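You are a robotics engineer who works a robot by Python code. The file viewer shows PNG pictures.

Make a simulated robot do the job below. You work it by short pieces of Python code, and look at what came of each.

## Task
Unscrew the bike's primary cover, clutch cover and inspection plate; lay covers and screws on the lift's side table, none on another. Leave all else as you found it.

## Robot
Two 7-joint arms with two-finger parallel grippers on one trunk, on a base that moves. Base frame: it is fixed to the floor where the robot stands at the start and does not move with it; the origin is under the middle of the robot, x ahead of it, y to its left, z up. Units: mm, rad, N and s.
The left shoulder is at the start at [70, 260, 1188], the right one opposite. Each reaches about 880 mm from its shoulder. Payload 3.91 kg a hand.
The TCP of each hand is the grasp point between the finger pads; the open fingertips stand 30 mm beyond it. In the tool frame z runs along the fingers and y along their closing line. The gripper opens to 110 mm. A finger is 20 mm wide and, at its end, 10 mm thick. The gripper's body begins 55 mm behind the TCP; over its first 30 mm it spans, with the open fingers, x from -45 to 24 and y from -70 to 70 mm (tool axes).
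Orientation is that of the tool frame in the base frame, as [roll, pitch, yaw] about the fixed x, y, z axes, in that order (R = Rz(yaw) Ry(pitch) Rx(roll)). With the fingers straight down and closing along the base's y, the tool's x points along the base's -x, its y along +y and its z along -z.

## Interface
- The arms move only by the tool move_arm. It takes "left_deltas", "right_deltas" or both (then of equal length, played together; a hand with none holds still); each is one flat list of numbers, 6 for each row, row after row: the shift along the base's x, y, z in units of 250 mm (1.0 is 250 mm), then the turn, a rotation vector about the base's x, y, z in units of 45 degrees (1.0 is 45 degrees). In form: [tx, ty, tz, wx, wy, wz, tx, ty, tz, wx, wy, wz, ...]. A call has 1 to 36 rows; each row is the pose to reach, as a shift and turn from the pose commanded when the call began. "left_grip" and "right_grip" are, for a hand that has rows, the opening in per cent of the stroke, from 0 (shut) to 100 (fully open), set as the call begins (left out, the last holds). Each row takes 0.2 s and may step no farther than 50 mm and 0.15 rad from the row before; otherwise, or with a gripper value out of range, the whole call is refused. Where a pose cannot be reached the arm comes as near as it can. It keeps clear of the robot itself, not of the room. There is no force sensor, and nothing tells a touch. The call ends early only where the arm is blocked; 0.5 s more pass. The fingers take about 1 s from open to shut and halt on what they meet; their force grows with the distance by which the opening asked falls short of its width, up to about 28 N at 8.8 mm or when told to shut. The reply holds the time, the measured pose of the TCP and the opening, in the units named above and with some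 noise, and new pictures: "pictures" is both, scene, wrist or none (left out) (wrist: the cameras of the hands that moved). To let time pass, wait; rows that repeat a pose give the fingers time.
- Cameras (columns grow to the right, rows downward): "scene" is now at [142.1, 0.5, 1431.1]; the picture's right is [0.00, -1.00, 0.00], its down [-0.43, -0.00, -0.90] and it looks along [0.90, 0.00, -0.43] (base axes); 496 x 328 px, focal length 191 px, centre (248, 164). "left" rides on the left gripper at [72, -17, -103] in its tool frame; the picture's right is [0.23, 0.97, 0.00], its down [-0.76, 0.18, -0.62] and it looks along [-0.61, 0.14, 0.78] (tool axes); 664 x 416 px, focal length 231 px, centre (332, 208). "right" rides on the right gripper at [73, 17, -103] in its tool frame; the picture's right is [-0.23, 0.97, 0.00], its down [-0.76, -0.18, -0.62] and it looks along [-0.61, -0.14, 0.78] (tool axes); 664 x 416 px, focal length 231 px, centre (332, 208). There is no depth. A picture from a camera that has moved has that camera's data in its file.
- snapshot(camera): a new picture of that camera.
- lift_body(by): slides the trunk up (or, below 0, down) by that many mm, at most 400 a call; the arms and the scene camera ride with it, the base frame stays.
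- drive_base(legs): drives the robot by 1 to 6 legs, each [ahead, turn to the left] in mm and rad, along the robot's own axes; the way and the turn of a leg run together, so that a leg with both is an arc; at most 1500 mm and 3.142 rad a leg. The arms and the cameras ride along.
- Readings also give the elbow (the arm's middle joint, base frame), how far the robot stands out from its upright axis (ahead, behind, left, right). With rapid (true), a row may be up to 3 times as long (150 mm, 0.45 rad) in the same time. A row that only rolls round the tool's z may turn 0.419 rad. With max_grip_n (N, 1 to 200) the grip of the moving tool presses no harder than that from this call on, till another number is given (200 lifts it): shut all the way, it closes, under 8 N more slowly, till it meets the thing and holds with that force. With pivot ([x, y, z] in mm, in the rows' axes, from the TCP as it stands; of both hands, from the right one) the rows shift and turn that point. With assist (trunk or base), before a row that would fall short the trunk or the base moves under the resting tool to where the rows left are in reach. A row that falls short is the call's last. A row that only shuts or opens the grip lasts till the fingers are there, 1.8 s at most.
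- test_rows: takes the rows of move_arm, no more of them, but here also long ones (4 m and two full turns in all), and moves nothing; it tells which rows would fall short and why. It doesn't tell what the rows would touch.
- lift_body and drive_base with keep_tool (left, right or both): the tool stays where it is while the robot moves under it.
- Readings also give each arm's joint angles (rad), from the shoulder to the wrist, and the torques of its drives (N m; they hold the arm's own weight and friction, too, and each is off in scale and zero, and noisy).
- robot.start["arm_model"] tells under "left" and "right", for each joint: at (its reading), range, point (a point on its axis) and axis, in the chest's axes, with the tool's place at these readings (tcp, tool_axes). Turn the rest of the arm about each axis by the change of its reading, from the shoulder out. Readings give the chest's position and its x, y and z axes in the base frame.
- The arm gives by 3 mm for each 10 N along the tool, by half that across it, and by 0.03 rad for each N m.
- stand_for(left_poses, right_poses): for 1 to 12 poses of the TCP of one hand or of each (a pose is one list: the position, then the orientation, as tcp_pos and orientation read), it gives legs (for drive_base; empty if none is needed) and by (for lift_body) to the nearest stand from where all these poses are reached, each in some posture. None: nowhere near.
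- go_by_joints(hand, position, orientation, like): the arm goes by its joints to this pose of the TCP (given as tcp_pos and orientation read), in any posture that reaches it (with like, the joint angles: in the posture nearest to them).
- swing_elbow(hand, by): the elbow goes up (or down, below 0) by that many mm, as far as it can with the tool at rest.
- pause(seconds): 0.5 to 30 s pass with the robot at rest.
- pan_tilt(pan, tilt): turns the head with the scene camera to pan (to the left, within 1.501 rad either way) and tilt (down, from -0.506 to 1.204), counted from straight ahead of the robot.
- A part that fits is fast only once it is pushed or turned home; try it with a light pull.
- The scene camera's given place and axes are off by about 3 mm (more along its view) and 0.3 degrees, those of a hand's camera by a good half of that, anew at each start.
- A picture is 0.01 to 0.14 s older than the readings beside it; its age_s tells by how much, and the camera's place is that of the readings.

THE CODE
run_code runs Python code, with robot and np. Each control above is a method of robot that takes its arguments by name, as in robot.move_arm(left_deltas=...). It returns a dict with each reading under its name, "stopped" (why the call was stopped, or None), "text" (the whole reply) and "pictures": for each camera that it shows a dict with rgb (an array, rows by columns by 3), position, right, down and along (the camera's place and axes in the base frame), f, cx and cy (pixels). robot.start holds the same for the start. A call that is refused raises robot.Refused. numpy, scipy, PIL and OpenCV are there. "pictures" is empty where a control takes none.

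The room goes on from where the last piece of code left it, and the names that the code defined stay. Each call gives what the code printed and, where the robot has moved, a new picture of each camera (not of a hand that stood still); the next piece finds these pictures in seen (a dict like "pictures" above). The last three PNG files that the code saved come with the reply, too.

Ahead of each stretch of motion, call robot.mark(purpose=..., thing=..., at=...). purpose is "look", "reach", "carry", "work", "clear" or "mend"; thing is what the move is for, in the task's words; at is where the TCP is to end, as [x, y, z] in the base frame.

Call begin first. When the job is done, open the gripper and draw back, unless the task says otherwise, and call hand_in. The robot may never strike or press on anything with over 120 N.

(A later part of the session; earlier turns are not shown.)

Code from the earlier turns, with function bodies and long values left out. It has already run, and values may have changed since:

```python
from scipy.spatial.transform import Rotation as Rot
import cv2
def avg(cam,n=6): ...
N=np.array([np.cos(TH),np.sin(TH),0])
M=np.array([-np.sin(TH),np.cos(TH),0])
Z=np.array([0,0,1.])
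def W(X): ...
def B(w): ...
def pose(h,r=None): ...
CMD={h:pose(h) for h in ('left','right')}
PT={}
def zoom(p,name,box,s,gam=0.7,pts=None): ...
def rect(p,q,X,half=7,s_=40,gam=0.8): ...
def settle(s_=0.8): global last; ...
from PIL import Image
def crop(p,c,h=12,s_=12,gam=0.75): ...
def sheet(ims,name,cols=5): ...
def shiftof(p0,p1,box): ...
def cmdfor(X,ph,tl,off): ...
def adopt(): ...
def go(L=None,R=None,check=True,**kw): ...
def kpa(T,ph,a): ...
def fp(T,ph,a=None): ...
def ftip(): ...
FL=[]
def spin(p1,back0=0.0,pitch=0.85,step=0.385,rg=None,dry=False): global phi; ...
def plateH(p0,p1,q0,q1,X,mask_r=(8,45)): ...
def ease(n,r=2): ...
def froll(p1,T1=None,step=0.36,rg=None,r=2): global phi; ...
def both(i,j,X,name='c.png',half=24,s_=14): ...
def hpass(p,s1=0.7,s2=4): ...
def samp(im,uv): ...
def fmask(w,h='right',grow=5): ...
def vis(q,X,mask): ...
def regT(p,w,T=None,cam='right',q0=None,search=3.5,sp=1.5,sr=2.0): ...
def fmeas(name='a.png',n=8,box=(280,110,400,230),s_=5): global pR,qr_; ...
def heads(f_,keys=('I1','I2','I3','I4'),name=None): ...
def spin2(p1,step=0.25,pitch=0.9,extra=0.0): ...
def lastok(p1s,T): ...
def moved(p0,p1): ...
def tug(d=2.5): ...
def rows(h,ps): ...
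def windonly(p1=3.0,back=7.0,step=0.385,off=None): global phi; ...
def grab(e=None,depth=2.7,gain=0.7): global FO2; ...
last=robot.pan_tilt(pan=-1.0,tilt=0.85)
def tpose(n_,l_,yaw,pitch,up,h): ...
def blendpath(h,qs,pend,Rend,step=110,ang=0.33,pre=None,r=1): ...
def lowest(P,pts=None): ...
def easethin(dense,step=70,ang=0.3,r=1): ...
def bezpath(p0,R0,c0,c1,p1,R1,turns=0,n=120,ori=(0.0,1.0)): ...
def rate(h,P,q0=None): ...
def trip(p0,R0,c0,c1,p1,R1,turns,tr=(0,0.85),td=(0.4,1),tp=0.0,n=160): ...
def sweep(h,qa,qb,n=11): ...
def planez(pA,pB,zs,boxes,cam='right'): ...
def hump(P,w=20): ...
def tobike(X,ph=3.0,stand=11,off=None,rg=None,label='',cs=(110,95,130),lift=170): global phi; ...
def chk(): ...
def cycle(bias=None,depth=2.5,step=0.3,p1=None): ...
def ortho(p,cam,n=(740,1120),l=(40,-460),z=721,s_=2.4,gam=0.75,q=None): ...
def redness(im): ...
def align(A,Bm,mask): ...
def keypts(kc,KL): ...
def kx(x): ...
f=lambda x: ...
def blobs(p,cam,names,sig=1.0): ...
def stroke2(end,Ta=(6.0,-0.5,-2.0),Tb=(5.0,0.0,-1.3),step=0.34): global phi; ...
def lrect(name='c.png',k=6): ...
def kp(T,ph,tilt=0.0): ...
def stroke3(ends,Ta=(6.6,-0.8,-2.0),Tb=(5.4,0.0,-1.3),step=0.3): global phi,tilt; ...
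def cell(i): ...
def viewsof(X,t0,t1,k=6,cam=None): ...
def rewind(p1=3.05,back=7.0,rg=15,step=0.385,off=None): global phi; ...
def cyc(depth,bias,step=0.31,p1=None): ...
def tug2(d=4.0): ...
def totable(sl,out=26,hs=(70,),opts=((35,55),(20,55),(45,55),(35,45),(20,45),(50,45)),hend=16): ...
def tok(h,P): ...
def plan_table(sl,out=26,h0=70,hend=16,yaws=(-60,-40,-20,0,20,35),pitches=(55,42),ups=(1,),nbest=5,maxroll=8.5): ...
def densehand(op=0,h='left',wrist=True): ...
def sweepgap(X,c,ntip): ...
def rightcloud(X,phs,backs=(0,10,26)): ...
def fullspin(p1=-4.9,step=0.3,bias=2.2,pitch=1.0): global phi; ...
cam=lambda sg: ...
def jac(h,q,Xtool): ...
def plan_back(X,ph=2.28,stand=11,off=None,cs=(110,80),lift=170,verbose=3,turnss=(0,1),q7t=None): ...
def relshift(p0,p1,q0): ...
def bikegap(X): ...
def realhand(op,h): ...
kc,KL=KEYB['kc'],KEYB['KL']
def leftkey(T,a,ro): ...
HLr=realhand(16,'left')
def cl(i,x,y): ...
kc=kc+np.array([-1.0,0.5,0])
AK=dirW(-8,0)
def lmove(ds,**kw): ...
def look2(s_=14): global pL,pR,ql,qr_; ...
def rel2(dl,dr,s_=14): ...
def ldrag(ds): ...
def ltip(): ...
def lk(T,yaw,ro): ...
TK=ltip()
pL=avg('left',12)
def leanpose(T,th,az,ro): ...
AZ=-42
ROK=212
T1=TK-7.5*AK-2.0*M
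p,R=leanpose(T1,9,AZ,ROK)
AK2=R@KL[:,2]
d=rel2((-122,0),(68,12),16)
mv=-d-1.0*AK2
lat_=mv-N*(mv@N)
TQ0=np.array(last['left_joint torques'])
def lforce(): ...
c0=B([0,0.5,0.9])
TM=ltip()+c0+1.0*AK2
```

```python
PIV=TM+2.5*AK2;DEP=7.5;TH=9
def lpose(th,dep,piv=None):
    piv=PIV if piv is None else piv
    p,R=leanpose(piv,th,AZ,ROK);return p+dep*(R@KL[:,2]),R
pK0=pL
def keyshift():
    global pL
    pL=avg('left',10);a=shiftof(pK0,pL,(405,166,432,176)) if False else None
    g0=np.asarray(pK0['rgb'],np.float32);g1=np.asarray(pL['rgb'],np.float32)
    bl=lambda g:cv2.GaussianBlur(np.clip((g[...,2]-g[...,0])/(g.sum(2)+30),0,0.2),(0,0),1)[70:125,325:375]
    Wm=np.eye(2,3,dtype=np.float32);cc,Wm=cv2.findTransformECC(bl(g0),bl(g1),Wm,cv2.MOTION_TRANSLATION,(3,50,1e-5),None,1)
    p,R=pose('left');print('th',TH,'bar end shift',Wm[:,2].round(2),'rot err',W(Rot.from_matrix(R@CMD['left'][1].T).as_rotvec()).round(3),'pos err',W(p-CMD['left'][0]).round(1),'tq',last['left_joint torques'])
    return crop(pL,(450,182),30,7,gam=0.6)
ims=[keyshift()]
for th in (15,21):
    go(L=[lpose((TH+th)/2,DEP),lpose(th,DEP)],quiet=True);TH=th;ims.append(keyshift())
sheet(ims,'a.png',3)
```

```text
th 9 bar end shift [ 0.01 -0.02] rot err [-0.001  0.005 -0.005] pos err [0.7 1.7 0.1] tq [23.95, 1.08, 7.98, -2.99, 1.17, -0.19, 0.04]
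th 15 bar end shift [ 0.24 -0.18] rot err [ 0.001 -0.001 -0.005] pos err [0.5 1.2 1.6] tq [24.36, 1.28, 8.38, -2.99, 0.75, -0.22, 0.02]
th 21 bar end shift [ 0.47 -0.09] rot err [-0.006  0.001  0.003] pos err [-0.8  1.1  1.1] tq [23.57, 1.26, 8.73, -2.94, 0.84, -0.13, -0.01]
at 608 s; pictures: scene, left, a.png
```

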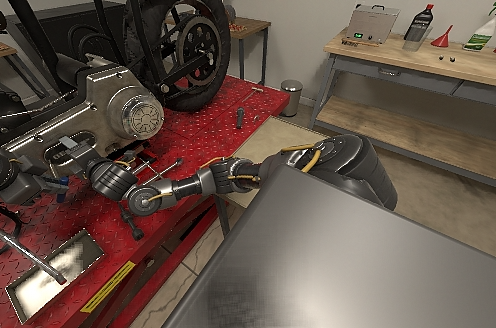

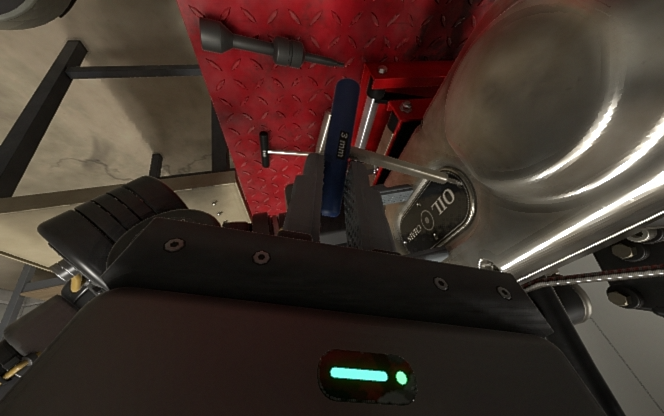

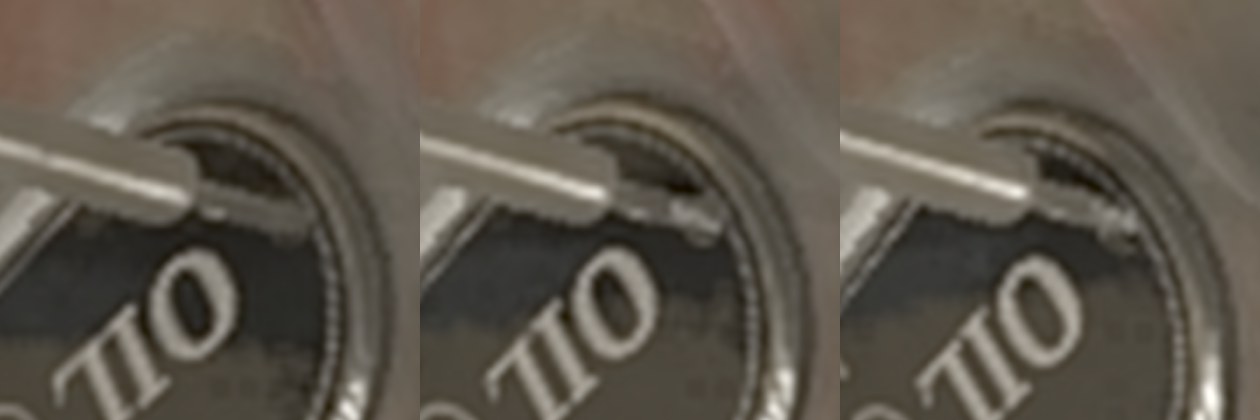

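```python
ims=[ims[-1]]
for th in (26,31):
    go(L=[lpose((TH+th)/2,DEP),lpose(th,DEP)],quiet=True);TH=th;ims.append(keyshift())
print(bikegap(W(CMD['left'][0]+HLr@CMD['left'][1].T)).min())
sheet(ims,'a.png',3);pR=avg('right',8);zoom(pR,'b.png',(250,40,430,250),4.5)
```

```text
th 26 bar end shift [0.59 0.05] rot err [ 0.002 -0.     0.001] pos err [0.6 0.5 0.6] tq [23.85, 1.57, 8.37, -2.93, 0.52, -0.08, 0.04]
th 31 bar end shift [-1.16  1.07] rot err [-0.016  0.007  0.001] pos err [-0.7 -1.8  2. ] tq [22.01, 4.33, 5.98, -3.42, -0.73, -1.0, -0.24]
25.694573034685867
at 609 s; pictures: scene, left, a.png, b.png
```

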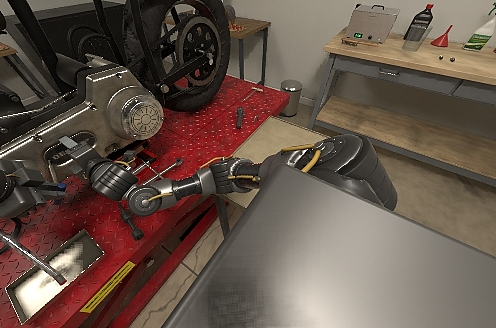

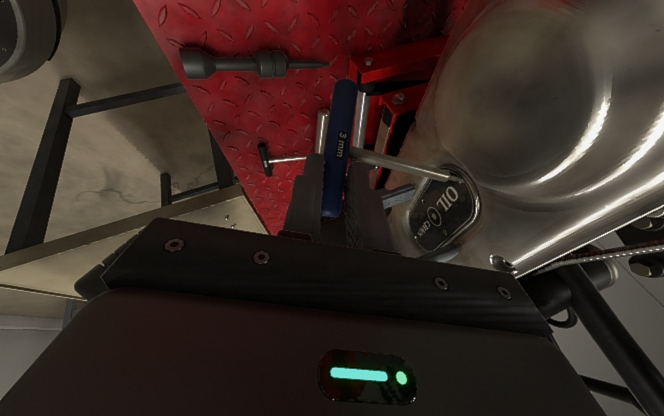

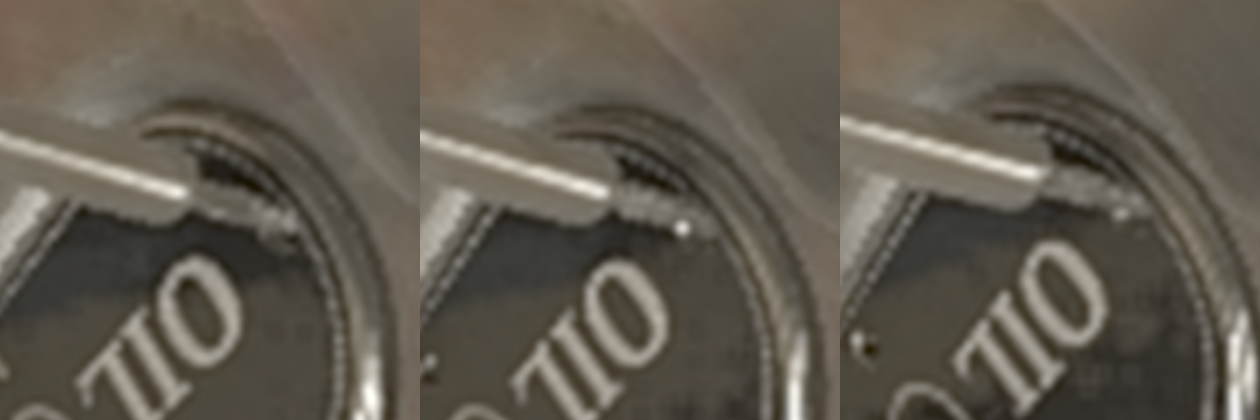

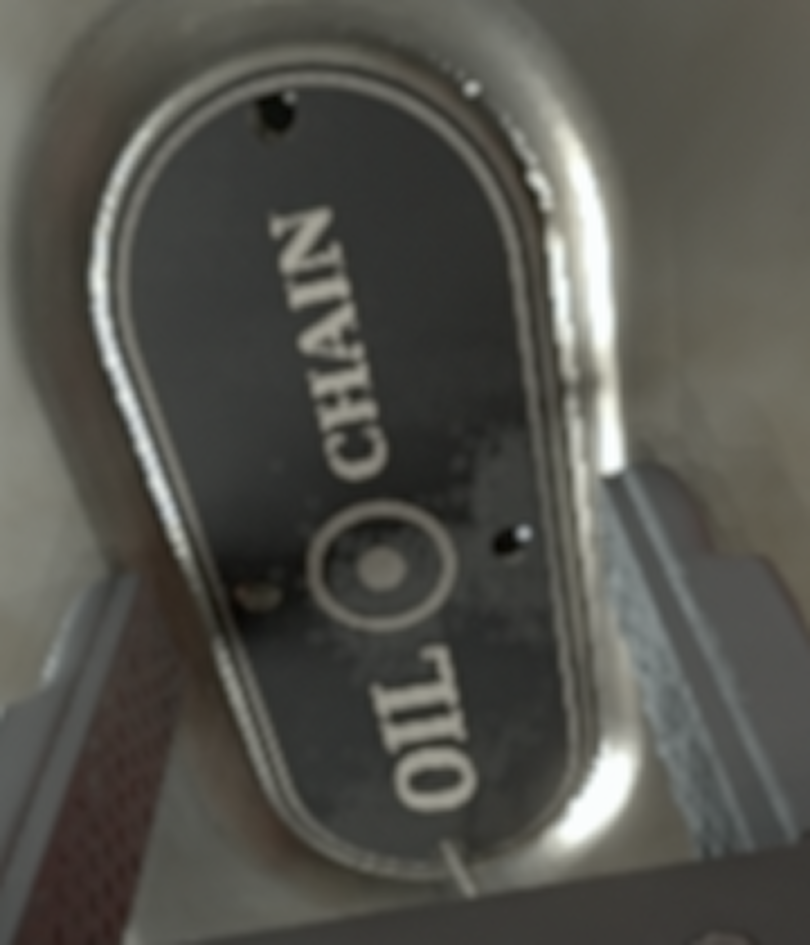

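```python
TH=29.0
go(L=[lpose(TH,DEP)]*2,quiet=True);keyshift();TQ0=np.array(last['left_joint torques'])
pR0=avg('right',8);q0=regT(pR0,63)[0];ims=[]
def pull(d):
    go(L=[lpose(TH,DEP,PIV-N*(d-1.2)),lpose(TH,DEP,PIV-N*d)],quiet=True);ims.append(keyshift());p1=avg('right',8)
    a=shiftof(pR0,p1,(335,190,360,222));b=shiftof(pR0,p1,(310,85,340,140))
    print(' pull',d,'force',lforce(),'OIL shift',a[0].round(2),'CHAIN shift',b[0].round(2));return a[0]-b[0],p1
for d in (2.5,5.0):
    m,p1=pull(d)
    if abs(m[1])>1.0 or lforce()[0]<-14: break
sheet(ims,'a.png',3);zoom(p1,'b.png',(250,40,430,250),4.5)
```

```text
th 29.0 bar end shift [-0.67  3.46] rot err [-0.007  0.002 -0.001] pos err [0.6 1.6 0.2] tq [23.4, 1.63, 7.79, -2.18, 0.07, -0.13, 0.05]
th 29.0 bar end shift [-0.63  3.41] rot err [-0.004  0.001  0.005] pos err [2.8 1.3 0.5] tq [22.64, 0.42, 7.95, -1.28, -0.04, 0.76, -0.08]
 pull 2.5 force [-2.2 -0.7 -0.6] OIL shift [-0.69  1.39] CHAIN shift [-0.97  1.6 ]
th 29.0 bar end shift [-0.62  3.38] rot err [-0.005 -0.003  0.006] pos err [5.1 1.4 0.1] tq [20.41, -0.49, 8.03, 0.85, -0.73, 1.45, -0.05]
 pull 5.0 force [-7.4  0.2 -1.8] OIL shift [-1.08  1.64] CHAIN shift [-1.54  1.85]
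at 611 s; pictures: scene, a.png, b.png
```

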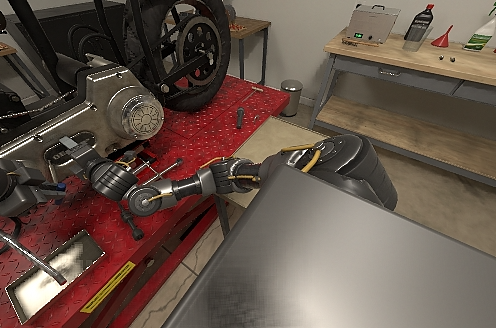

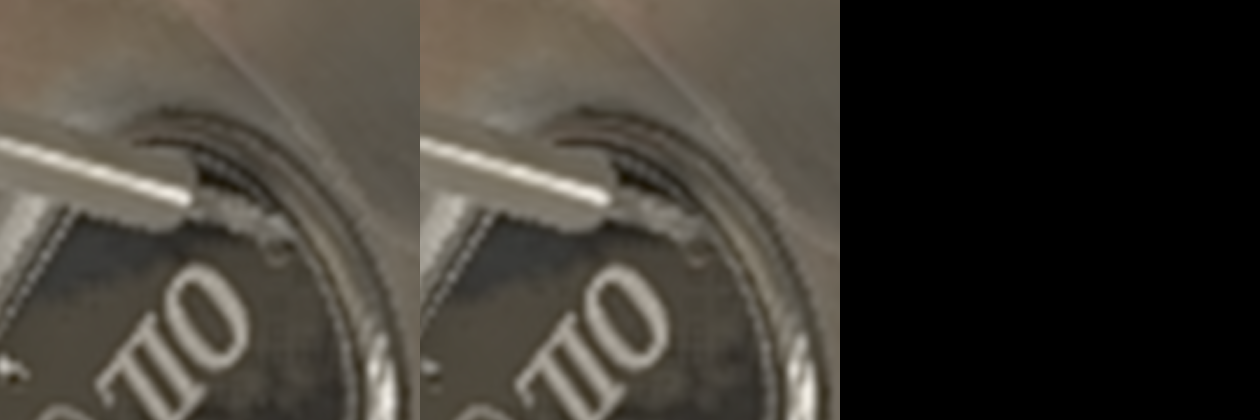

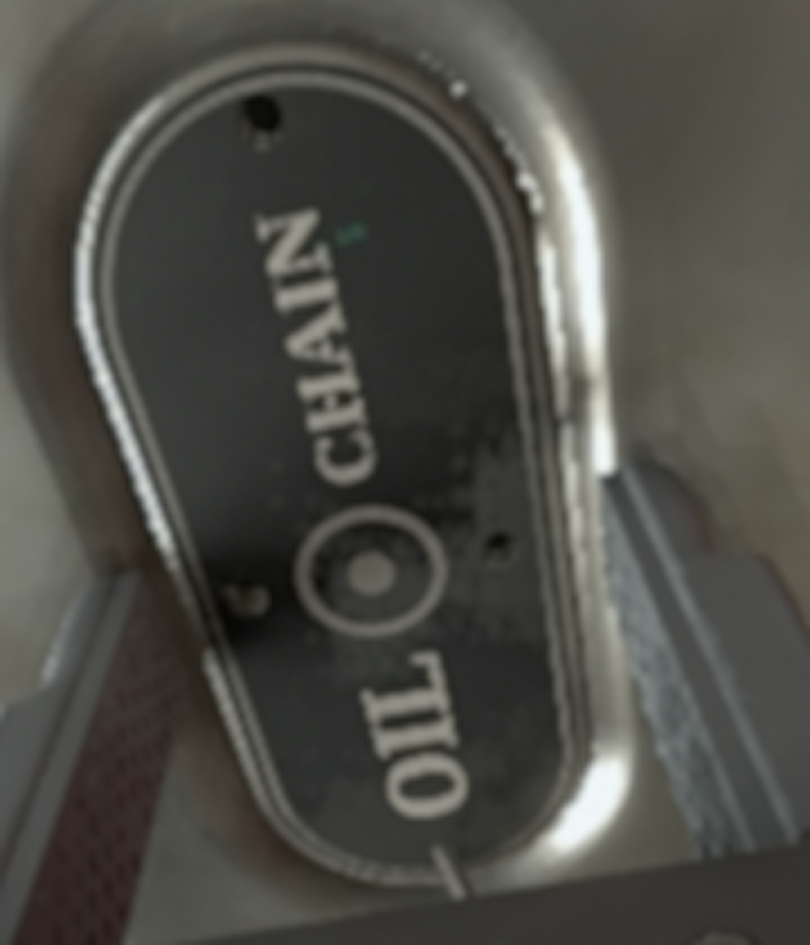

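```python
ims=[]
for d in (7.5,10.0,12.5):
    m,p1=pull(d)
    if abs(m[1])>1.0 or lforce()[0]<-19 or lforce()[0]>-4: break
sheet(ims,'a.png',3);zoom(p1,'b.png',(250,40,430,250),4.5)
```

```text
th 29.0 bar end shift [-0.77  3.66] rot err [0.002 0.006 0.007] pos err [ 0.5  1.8 -0.4] tq [24.3, 0.66, 10.2, -2.07, 1.4, -0.18, -0.12]
 pull 7.5 force [ 1.1 -3.   1.8] OIL shift [-0.43 -0.36] CHAIN shift [-0.39 -0.62]
at 612 s; pictures: scene, left, a.png, b.png
```

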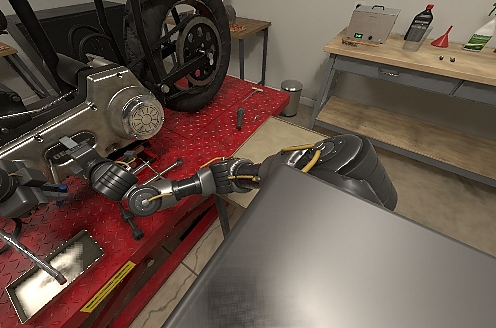

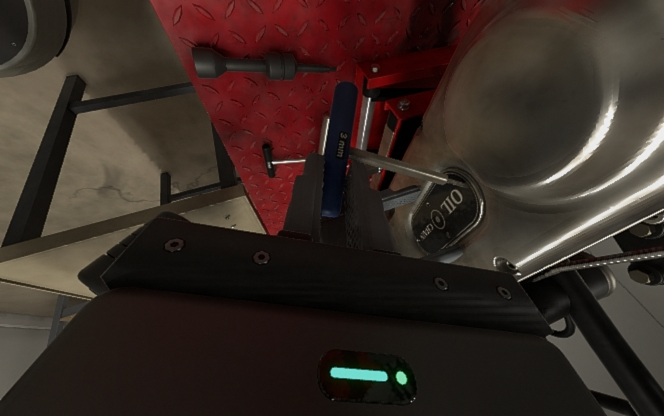

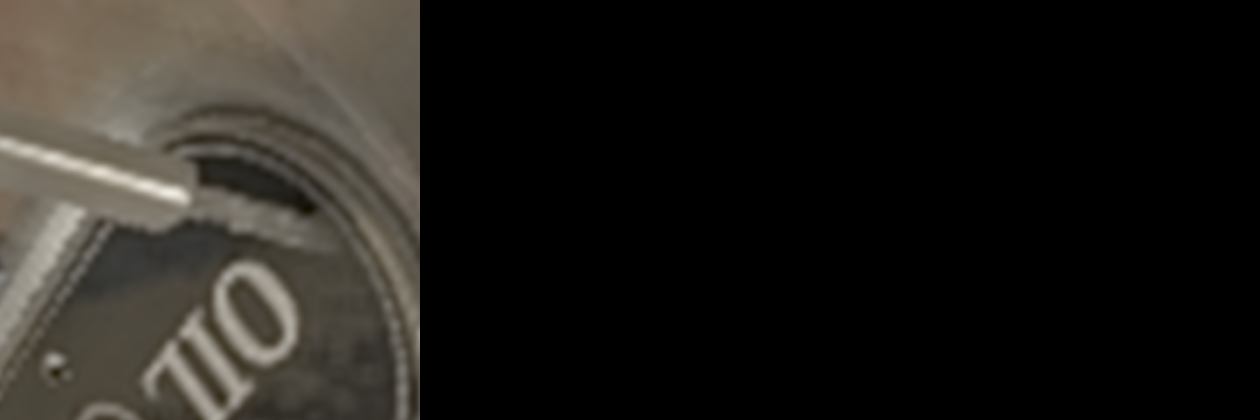

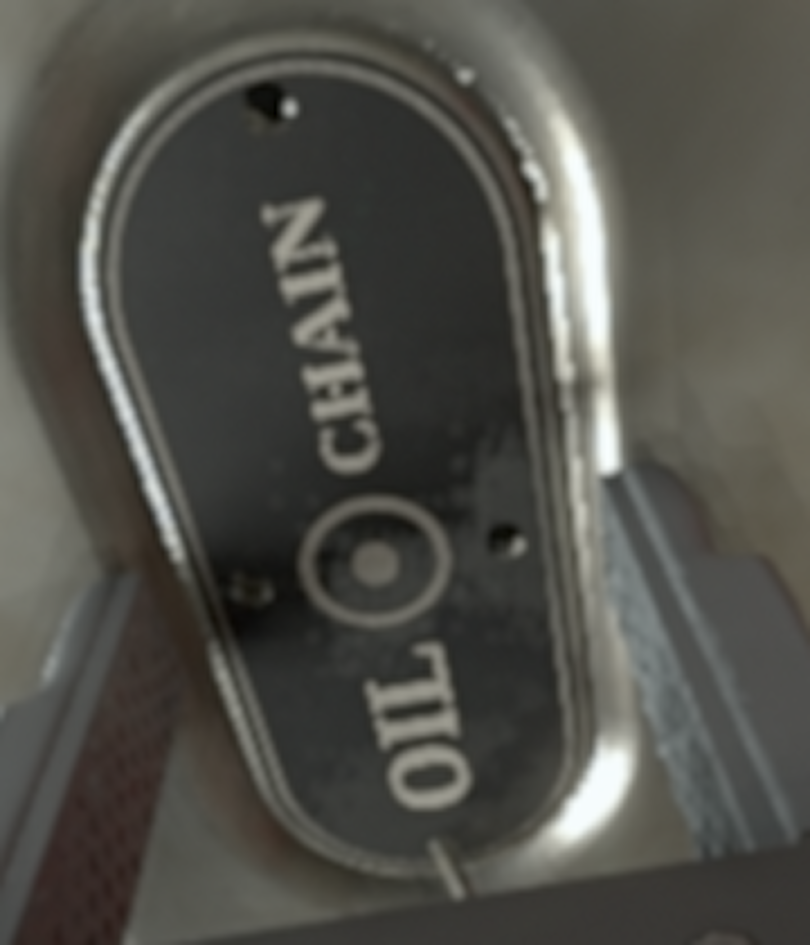

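```python
go(L=[lpose(27,1.5),lpose(25,3.0),lpose(25,6),lpose(25,9.5)],quiet=True);TH=25;DEP=9.5;ims=[keyshift()]
TQ0=np.array(last['left_joint torques'])
go(L=[lpose(27.5,DEP),lpose(29.6,DEP)],quiet=True);TH=29.6;ims.append(keyshift());print(lforce())
pR0=avg('right',8)
def pull2(d):
    th=29.6+0.085*d;a=CMD['left'][1]@KL[:,2]
    go(L=[lpose(th-0.1,DEP-d+1.3),lpose(th,DEP-d)],quiet=True);ims.append(keyshift());p1=avg('right',8)
    a_=shiftof(pR0,p1,(335,190,360,222));b=shiftof(pR0,p1,(310,85,340,140));f=B(lforce())
    print(' pull',d,'force',lforce(),'axial %.1f lateral %.1f'%(f@a,np.linalg.norm(f-a*(f@a))),'OIL-CHAIN shift',(a_[0]-b[0]).round(2));return a_[0]-b[0],p1,f@a,np.linalg.norm(f-a*(f@a))
fl=0
for d in (3,6,9,11.5,14):
    m,p1,fa,fs=pull2(d)
    if abs(m[1])>1.0 or fa<-19 or fa>fl-1 or fs>6.5: break
    fl=fa
sheet(ims,'a.png',4);zoom(p1,'b.png',(250,40,430,250),4.5)
```

```text
th 25 bar end shift [-0.75  3.33] rot err [ 0.001 -0.002  0.   ] pos err [ 0.8  1.3 -0.1] tq [24.63, 0.81, 9.38, -2.71, 1.08, -0.14, -0.09]
th 29.6 bar end shift [-0.86  3.34] rot err [-0.005  0.008  0.002] pos err [1.  0.4 1.3] tq [24.72, 1.38, 8.91, -2.53, 0.92, -0.53, -0.2]
[-0.7  1.2  0.2]
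th 29.6 bar end shift [-1.25  3.6 ] rot err [-0.006 -0.002  0.001] pos err [ 2.6 -0.8  2.6] tq [20.99, 1.65, 7.34, -0.71, -0.52, 0.45, -0.26]
 pull 3 force [-5.7  3.9 -3.3] axial -7.5 lateral 1.6 OIL-CHAIN shift [ 0.46 -0.31]
th 29.6 bar end shift [-1.71  4.08] rot err [-0.011 -0.004  0.006] pos err [ 4.9 -1.9  3.9] tq [18.98, 0.55, 6.18, 1.13, -1.7, 1.54, -0.19]
 pull 6 force [-11.2   5.5  -5.1] axial -13.4 lateral 0.9 OIL-CHAIN shift [ 0.72 -0.37]
th 29.6 bar end shift [-2.83  4.45] rot err [-0.018 -0.016  0.006] pos err [ 7.5 -3.2  4.7] tq [15.94, 0.7, 4.03, 3.07, -3.03, 2.53, -0.38]
 pull 9 force [-16.9   8.6  -8. ] axial -20.5 lateral 1.7 OIL-CHAIN shift [ 0.88 -0.4 ]
at 617 s; pictures: scene, left, a.png, b.png
```

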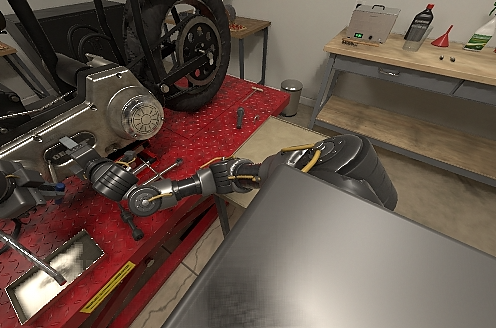

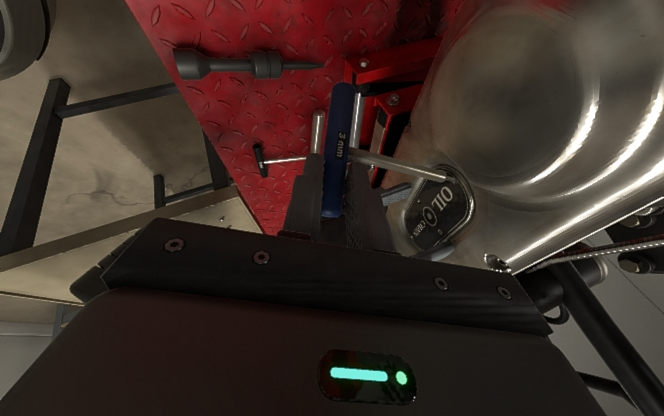

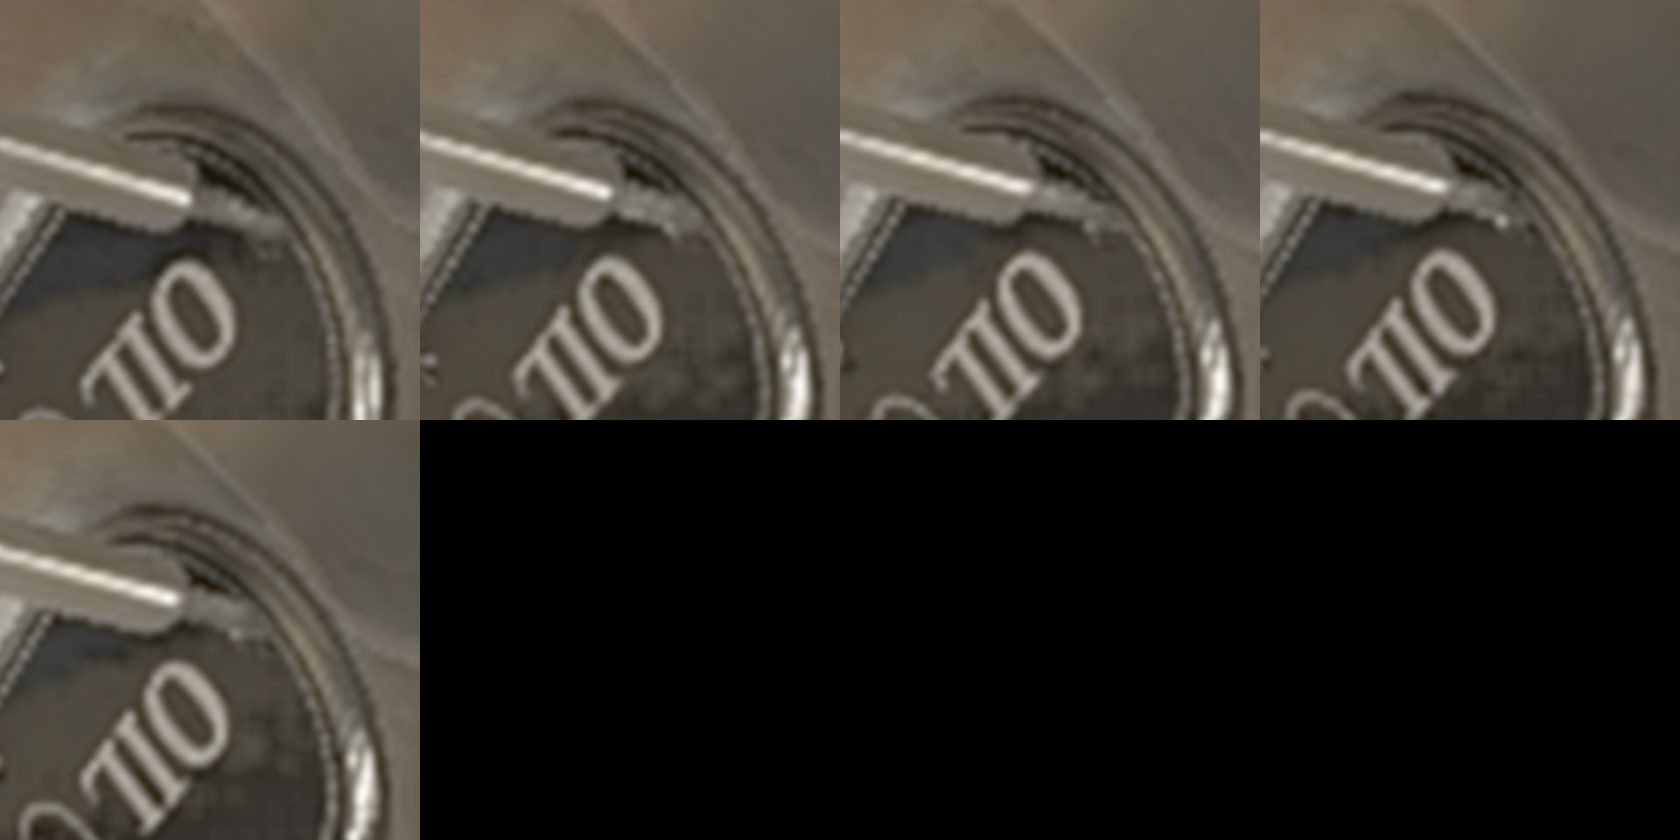

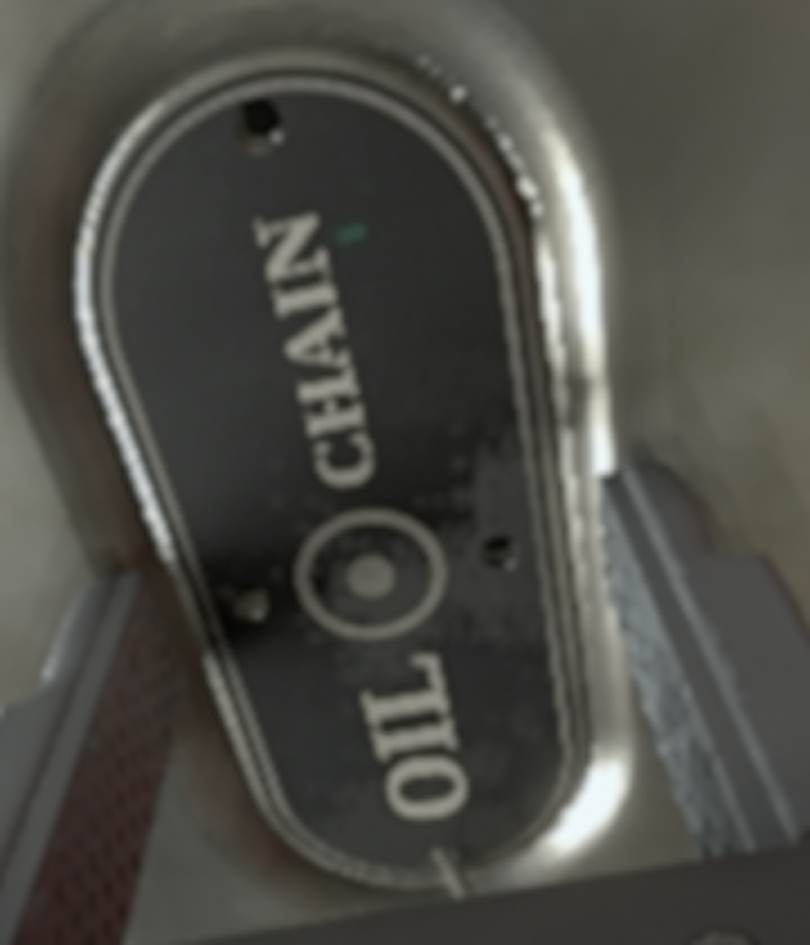

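```python
def planerel(pa,pb,q0,show_=None):
    s_=3;h=130;c=PT['dot']+B([0,-20,0])
    a=rect(pa,q0,c,h,s_,1.0).astype(np.float32).mean(2);b=rect(pb,q0,c,h,s_,1.0).astype(np.float32).mean(2)
    hp_=lambda x:cv2.GaussianBlur(x,(0,0),1.5)-cv2.GaussianBlur(x,(0,0),8)
    A,Bq=hp_(np.sqrt(a.clip(0))),hp_(np.sqrt(b.clip(0)));yy,xx=np.mgrid[:2*h*s_,:2*h*s_];l=-(xx-h*s_)/s_-20;z=(h*s_-yy)/s_
    r_=np.hypot(np.maximum(abs(l)-36,0),z)
    X=c+(-(xx-h*s_)/s_)[...,None]*M+z[...,None]*Z;ok=vis(q0,X.reshape(-1,3),fmask(63,grow=5)).reshape(l.shape)
    Wm=np.eye(3,dtype=np.float32);cc,Wm=cv2.findTransformECC(A,Bq,Wm,cv2.MOTION_HOMOGRAPHY,(3,80,1e-7),((r_<26.5)&ok).astype(np.uint8),1)
    B2=cv2.warpPerspective(Bq,Wm,A.shape[::-1],flags=cv2.INTER_CUBIC|cv2.WARP_INVERSE_MAP);b2=cv2.warpPerspective(b,Wm,A.shape[::-1],flags=cv2.INTER_CUBIC|cv2.WARP_INVERSE_MAP)
    out={}
    for nm,m in (('dish right',(r_>31)&(r_<43)&(l<-36)),('dish left',(r_>31)&(r_<43)&(l>30))):
        W2=np.eye(2,3,dtype=np.float32);c2,W2=cv2.findTransformECC(A,B2,W2,cv2.MOTION_TRANSLATION,(3,60,1e-6),(m&ok).astype(np.uint8),1);out[nm]=(W2[:,2]/s_).round(2)
    if show_: 
        f=lambda x:(255*(x.clip(0,255)/255)**0.6).astype(np.uint8)[200:580,90:700]
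        Image.fromarray(cv2.resize(np.dstack([f(a),f(b2),f(b2)]),None,fx=2,fy=2,interpolation=cv2.INTER_CUBIC)).save(show_)
    return round(cc,3),out
p1=avg('right',24);f0=[f_ for f_ in FL if f_['t']==592.0][0]
print(planerel(f0['p'],p1,f0['q'],'a.png'));print(planerel(pR0,p1,regT(pR0,63)[0]))
```

```text
Traceback (most recent call last):
  File "code317", line 18, in <module>
    print(planerel(f0['p'],p1,f0['q'],'a.png'));print(planerel(pR0,p1,regT(pR0,63)[0]))
          ~~~~~~~~^^^^^^^^^^^^^^^^^^^^^^^^^^^^
  File "code317", line 8, in planerel
    Wm=np.eye(3,dtype=np.float32);cc,Wm=cv2.findTransformECC(A,Bq,Wm,cv2.MOTION_HOMOGRAPHY,(3,80,1e-7),((r_<26.5)&ok).astype(np.uint8),1)
                                        ~~~~~~~~~~~~~~~~~~~~^^^^^^^^^^^^^^^^^^^^^^^^^^^^^^^^^^^^^^^^^^^^^^^^^^^^^^^^^^^^^^^^^^^^^^^^^^^^^
cv2.error: OpenCV(4.12.0) /io/opencv/modules/video/src/ecc.cpp:589: error: (-7:Iterations do not converge) The algorithm stopped before its convergence. The correlation is going to be minimized. Images may be uncorrelated or non-overlapped in function 'findTransformECC'
at 617 s; pictures: none, as the robot has not moved
```

```python
qa,ca=regT(f0['p'],63);qb,cb=regT(p1,63);print(ca,cb,W(qb['position']-qa['position']))
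c=PT['dot']+B([0,-20,0])
a=rect(f0['p'],qa,c,130,5,0.6).mean(2);b=rect(p1,qb,c,130,5,0.6).mean(2)
Image.fromarray(np.dstack([a,b,b]).astype(np.uint8)[250:1150,100:1250]).save('a.png')
```

```text
0.9512276372793427 0.9459348933881597 [ 3.615 -1.157 -1.234]
at 617 s; pictures: a.png
```

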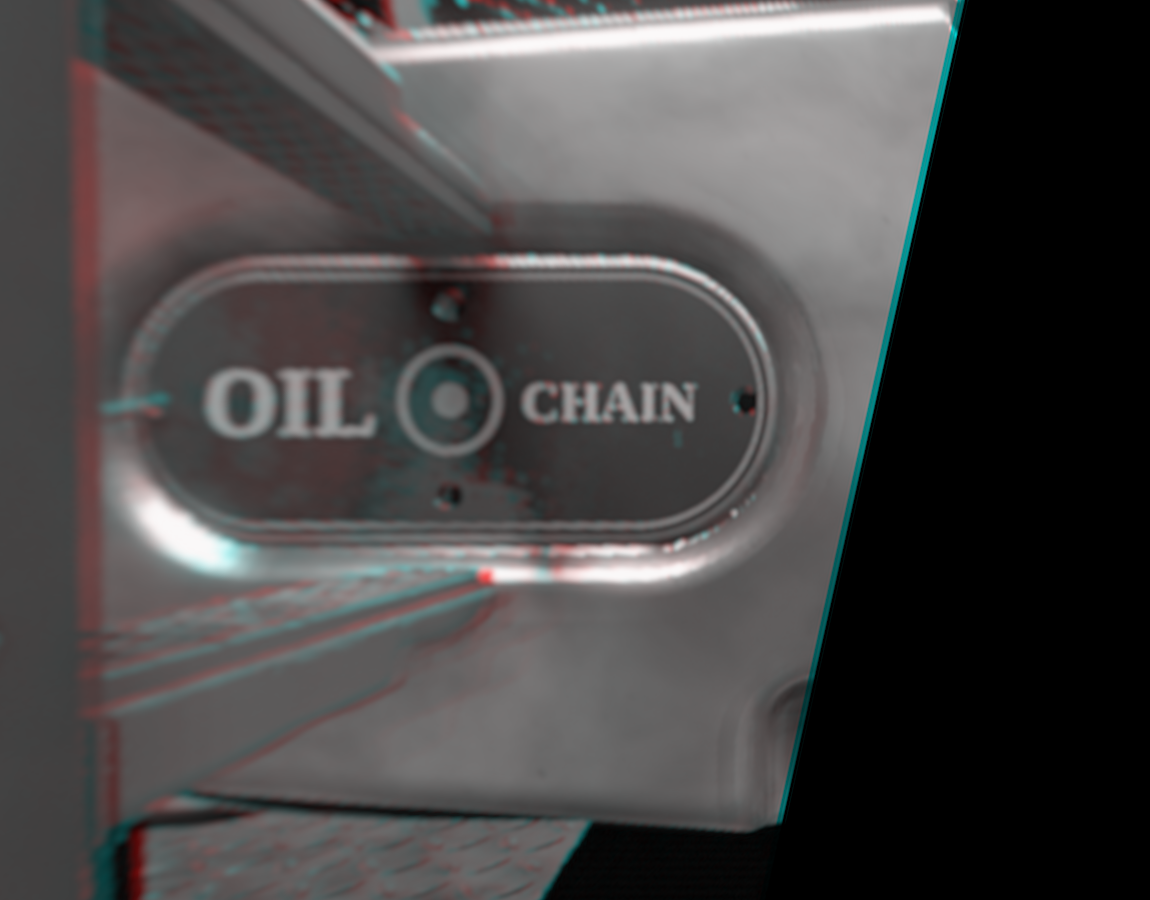

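```python
print(last['left_gripper_width']);ims=[]
for d in (11.3,13.6):
    m,p1,fa,fs=pull2(d);print(last['left_gripper_width'])
    if abs(m[1])>1.2 or fa<-29 or fa>fl-0.5 or fs>6 or last['left_gripper_width']>18: break
    fl=fa
sheet(ims,'a.png',4);zoom(p1,'b.png',(250,40,430,250),4.5)
```

```text
16.0
th 29.6 bar end shift [-3.28  4.62] rot err [-0.021 -0.021  0.013] pos err [ 9.2 -3.8  5.6] tq [13.69, 0.12, 2.69, 4.97, -4.05, 3.59, -0.35]
 pull 11.3 force [-22.5  10.7 -10. ] axial -26.8 lateral 1.3 OIL-CHAIN shift [ 0.85 -0.56]
16.0
th 29.6 bar end shift [-3.46  5.05] rot err [-0.024 -0.023  0.018] pos err [10.7 -4.7  6.8] tq [12.31, -1.14, 2.04, 6.76, -4.71, 4.46, -0.36]
 pull 13.6 force [-27.3  11.4 -11. ] axial -31.6 lateral 0.6 OIL-CHAIN shift [ 0.95 -0.79]
16.0
at 618 s; pictures: scene, a.png, b.png
```

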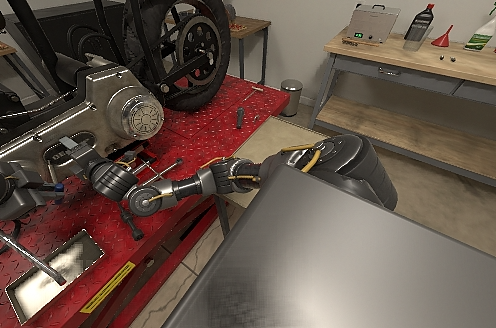

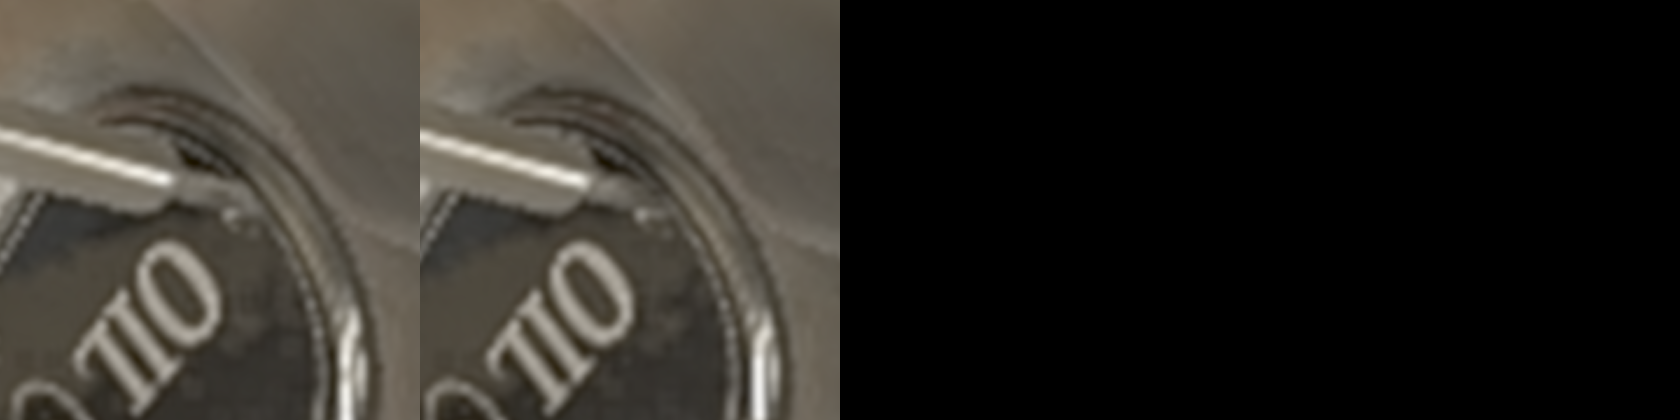

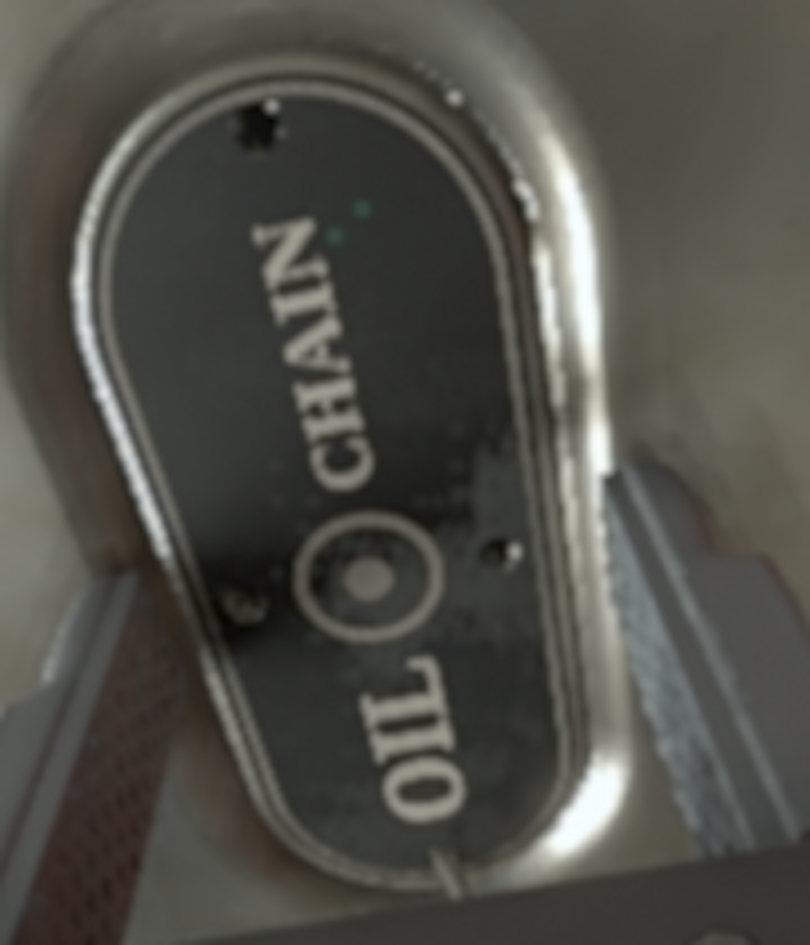

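```python
go(L=[lpose(30.3,DEP-9),lpose(29.8,DEP-4),lpose(28.5,DEP-0.5),lpose(26,DEP-1)],quiet=True);TH=26;ims=[keyshift()]
go(L=[lpose(21,7),lpose(15,5.5),lpose(10,4),lpose(9,3.0),lpose(9,3.0)],quiet=True);TH=9;ims.append(keyshift())
u,v=look2(16);TQ0=np.array(last['left_joint torques'])
sheet(ims+[crop(pK0,(450,182),30,7,gam=0.6)],'a.png',3)
```

```text
th 26 bar end shift [-1.77  5.76] rot err [ 0.006 -0.004 -0.   ] pos err [0.7 1.3 0.6] tq [23.24, 0.48, 9.87, -1.68, 1.4, 0.02, -0.24]
th 9 bar end shift [-1.73  3.96] rot err [-0.001 -0.001 -0.007] pos err [0.  0.4 0.6] tq [24.11, 1.65, 8.59, -2.99, 0.98, -0.2, 0.03]
centres [465.93 182.5 ] [348.9  230.16] left tq [24.11, 1.65, 8.59, -2.99, 0.98, -0.2, 0.03] err [0.  0.4 0.6]
at 621 s; pictures: scene, left, b.png, a.png
```

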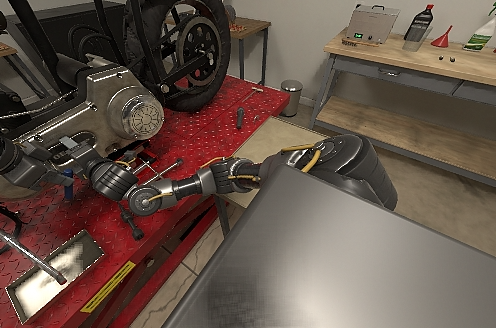

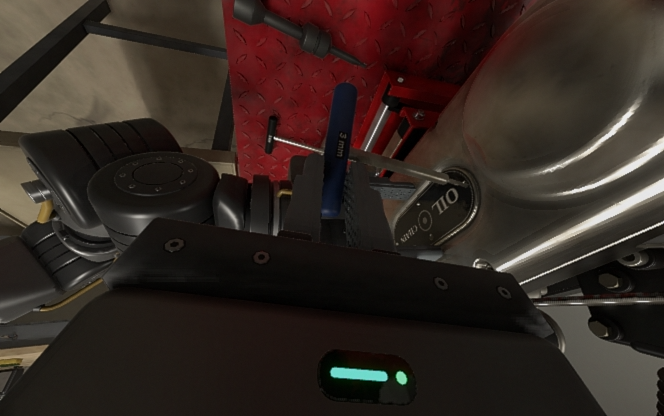

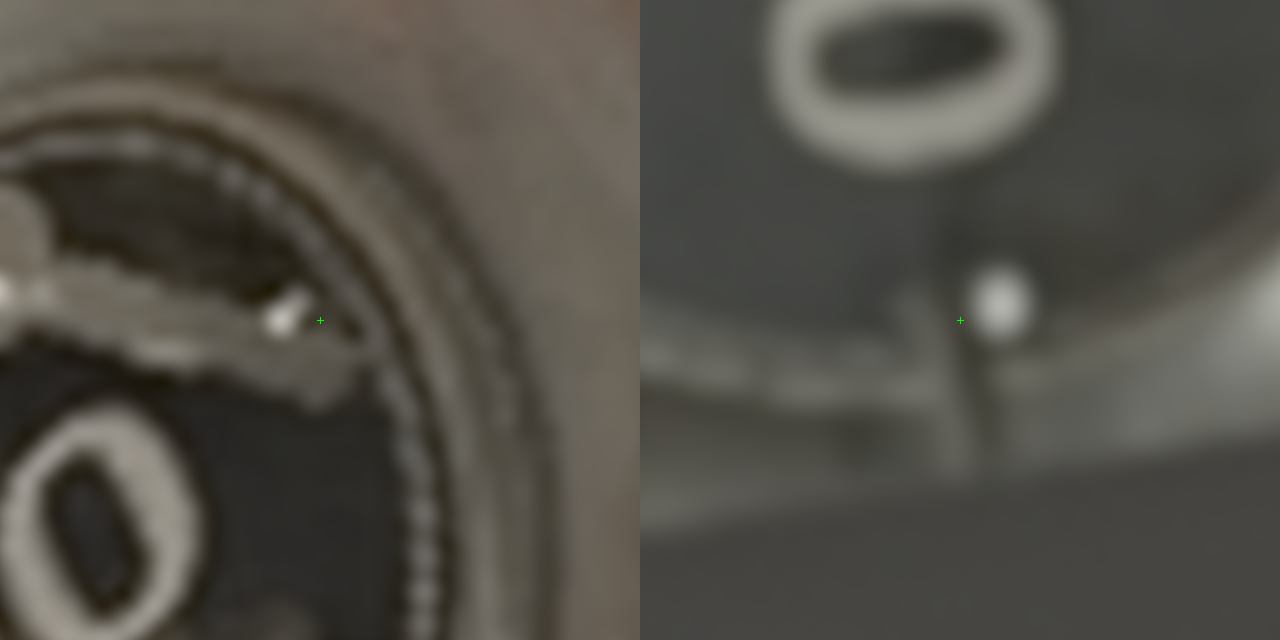

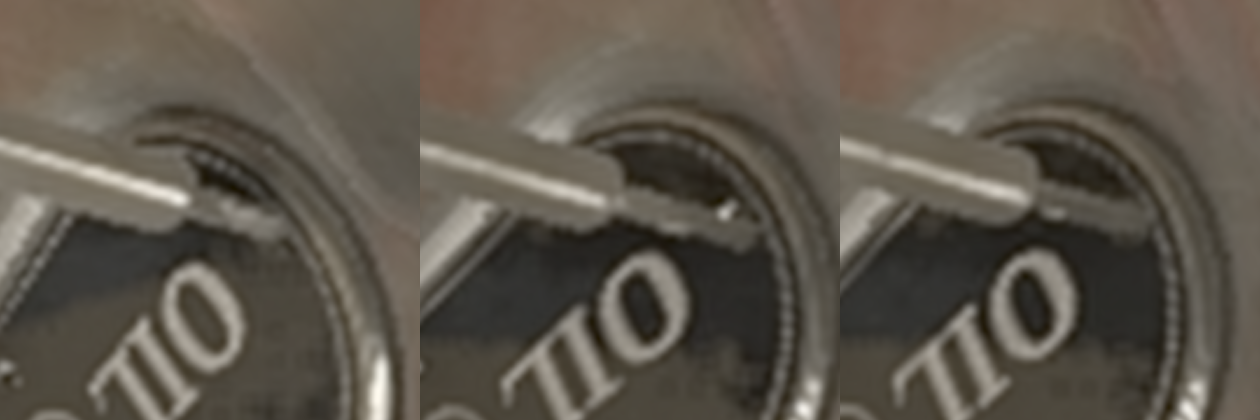

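```python
h_=np.cos(np.radians(AZ))*M+np.sin(np.radians(AZ))*Z
def lp(dep,side,back=0): 
    p,R=lpose(9,dep);return p-side*h_-back*N,R
go(L=[lp(0.5,0),lp(-2.3,0),lp(-2.3,0)],quiet=True);ims=[keyshift()];TQ0=np.array(last['left_joint torques'])
go(L=[lp(-2.3,2),lp(-2.3,4),lp(-2.3,5.5)],quiet=True);ims.append(keyshift());print('side',lforce())
pR0=avg('right',8)
for bk in (2,4,6):
    go(L=[lp(-2.3,5.5,bk-1),lp(-2.3,5.5,bk)],quiet=True);ims.append(keyshift());p1=avg('right',6);f=lforce()
    m=shiftof(pR0,p1,(335,190,360,222))[0]-shiftof(pR0,p1,(310,85,340,140))[0];print(bk,'force',f,m.round(2))
    if np.hypot(f[1],f[2])<2 or abs(m[1])>1.2: break
sheet(ims,'a.png',3);zoom(p1,'b.png',(250,40,430,250),4.5)
```

```text
th 9 bar end shift [-1.8   3.95] rot err [-0.001 -0.003  0.   ] pos err [0.9 3.3 0.1] tq [23.44, 1.93, 8.24, -3.07, 0.63, -0.05, -0.03]
th 9 bar end shift [-2.39  4.02] rot err [0.004 0.007 0.005] pos err [ 0.5  2.  -0.2] tq [25.65, 0.42, 9.63, -2.67, 1.84, -0.18, -0.13]
side [-0.4 -2.3  3.1]
th 9 bar end shift [-2.54  3.96] rot err [0.003 0.005 0.008] pos err [ 2.1  2.3 -0.7] tq [23.98, 0.83, 9.75, -1.78, 1.44, 0.14, -0.12]
2 force [-2.3 -1.5  1.7] [0.16 0.06]
th 9 bar end shift [-2.26  3.93] rot err [-0.001 -0.004  0.003] pos err [-0.1  1.2  1.6] tq [22.63, 1.3, 8.6, -2.14, 0.99, 0.18, 0.0]
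4 force [-0.9 -1.  -0.7] [-0.1  -0.26]
at 623 s; pictures: scene, left, a.png, b.png
```

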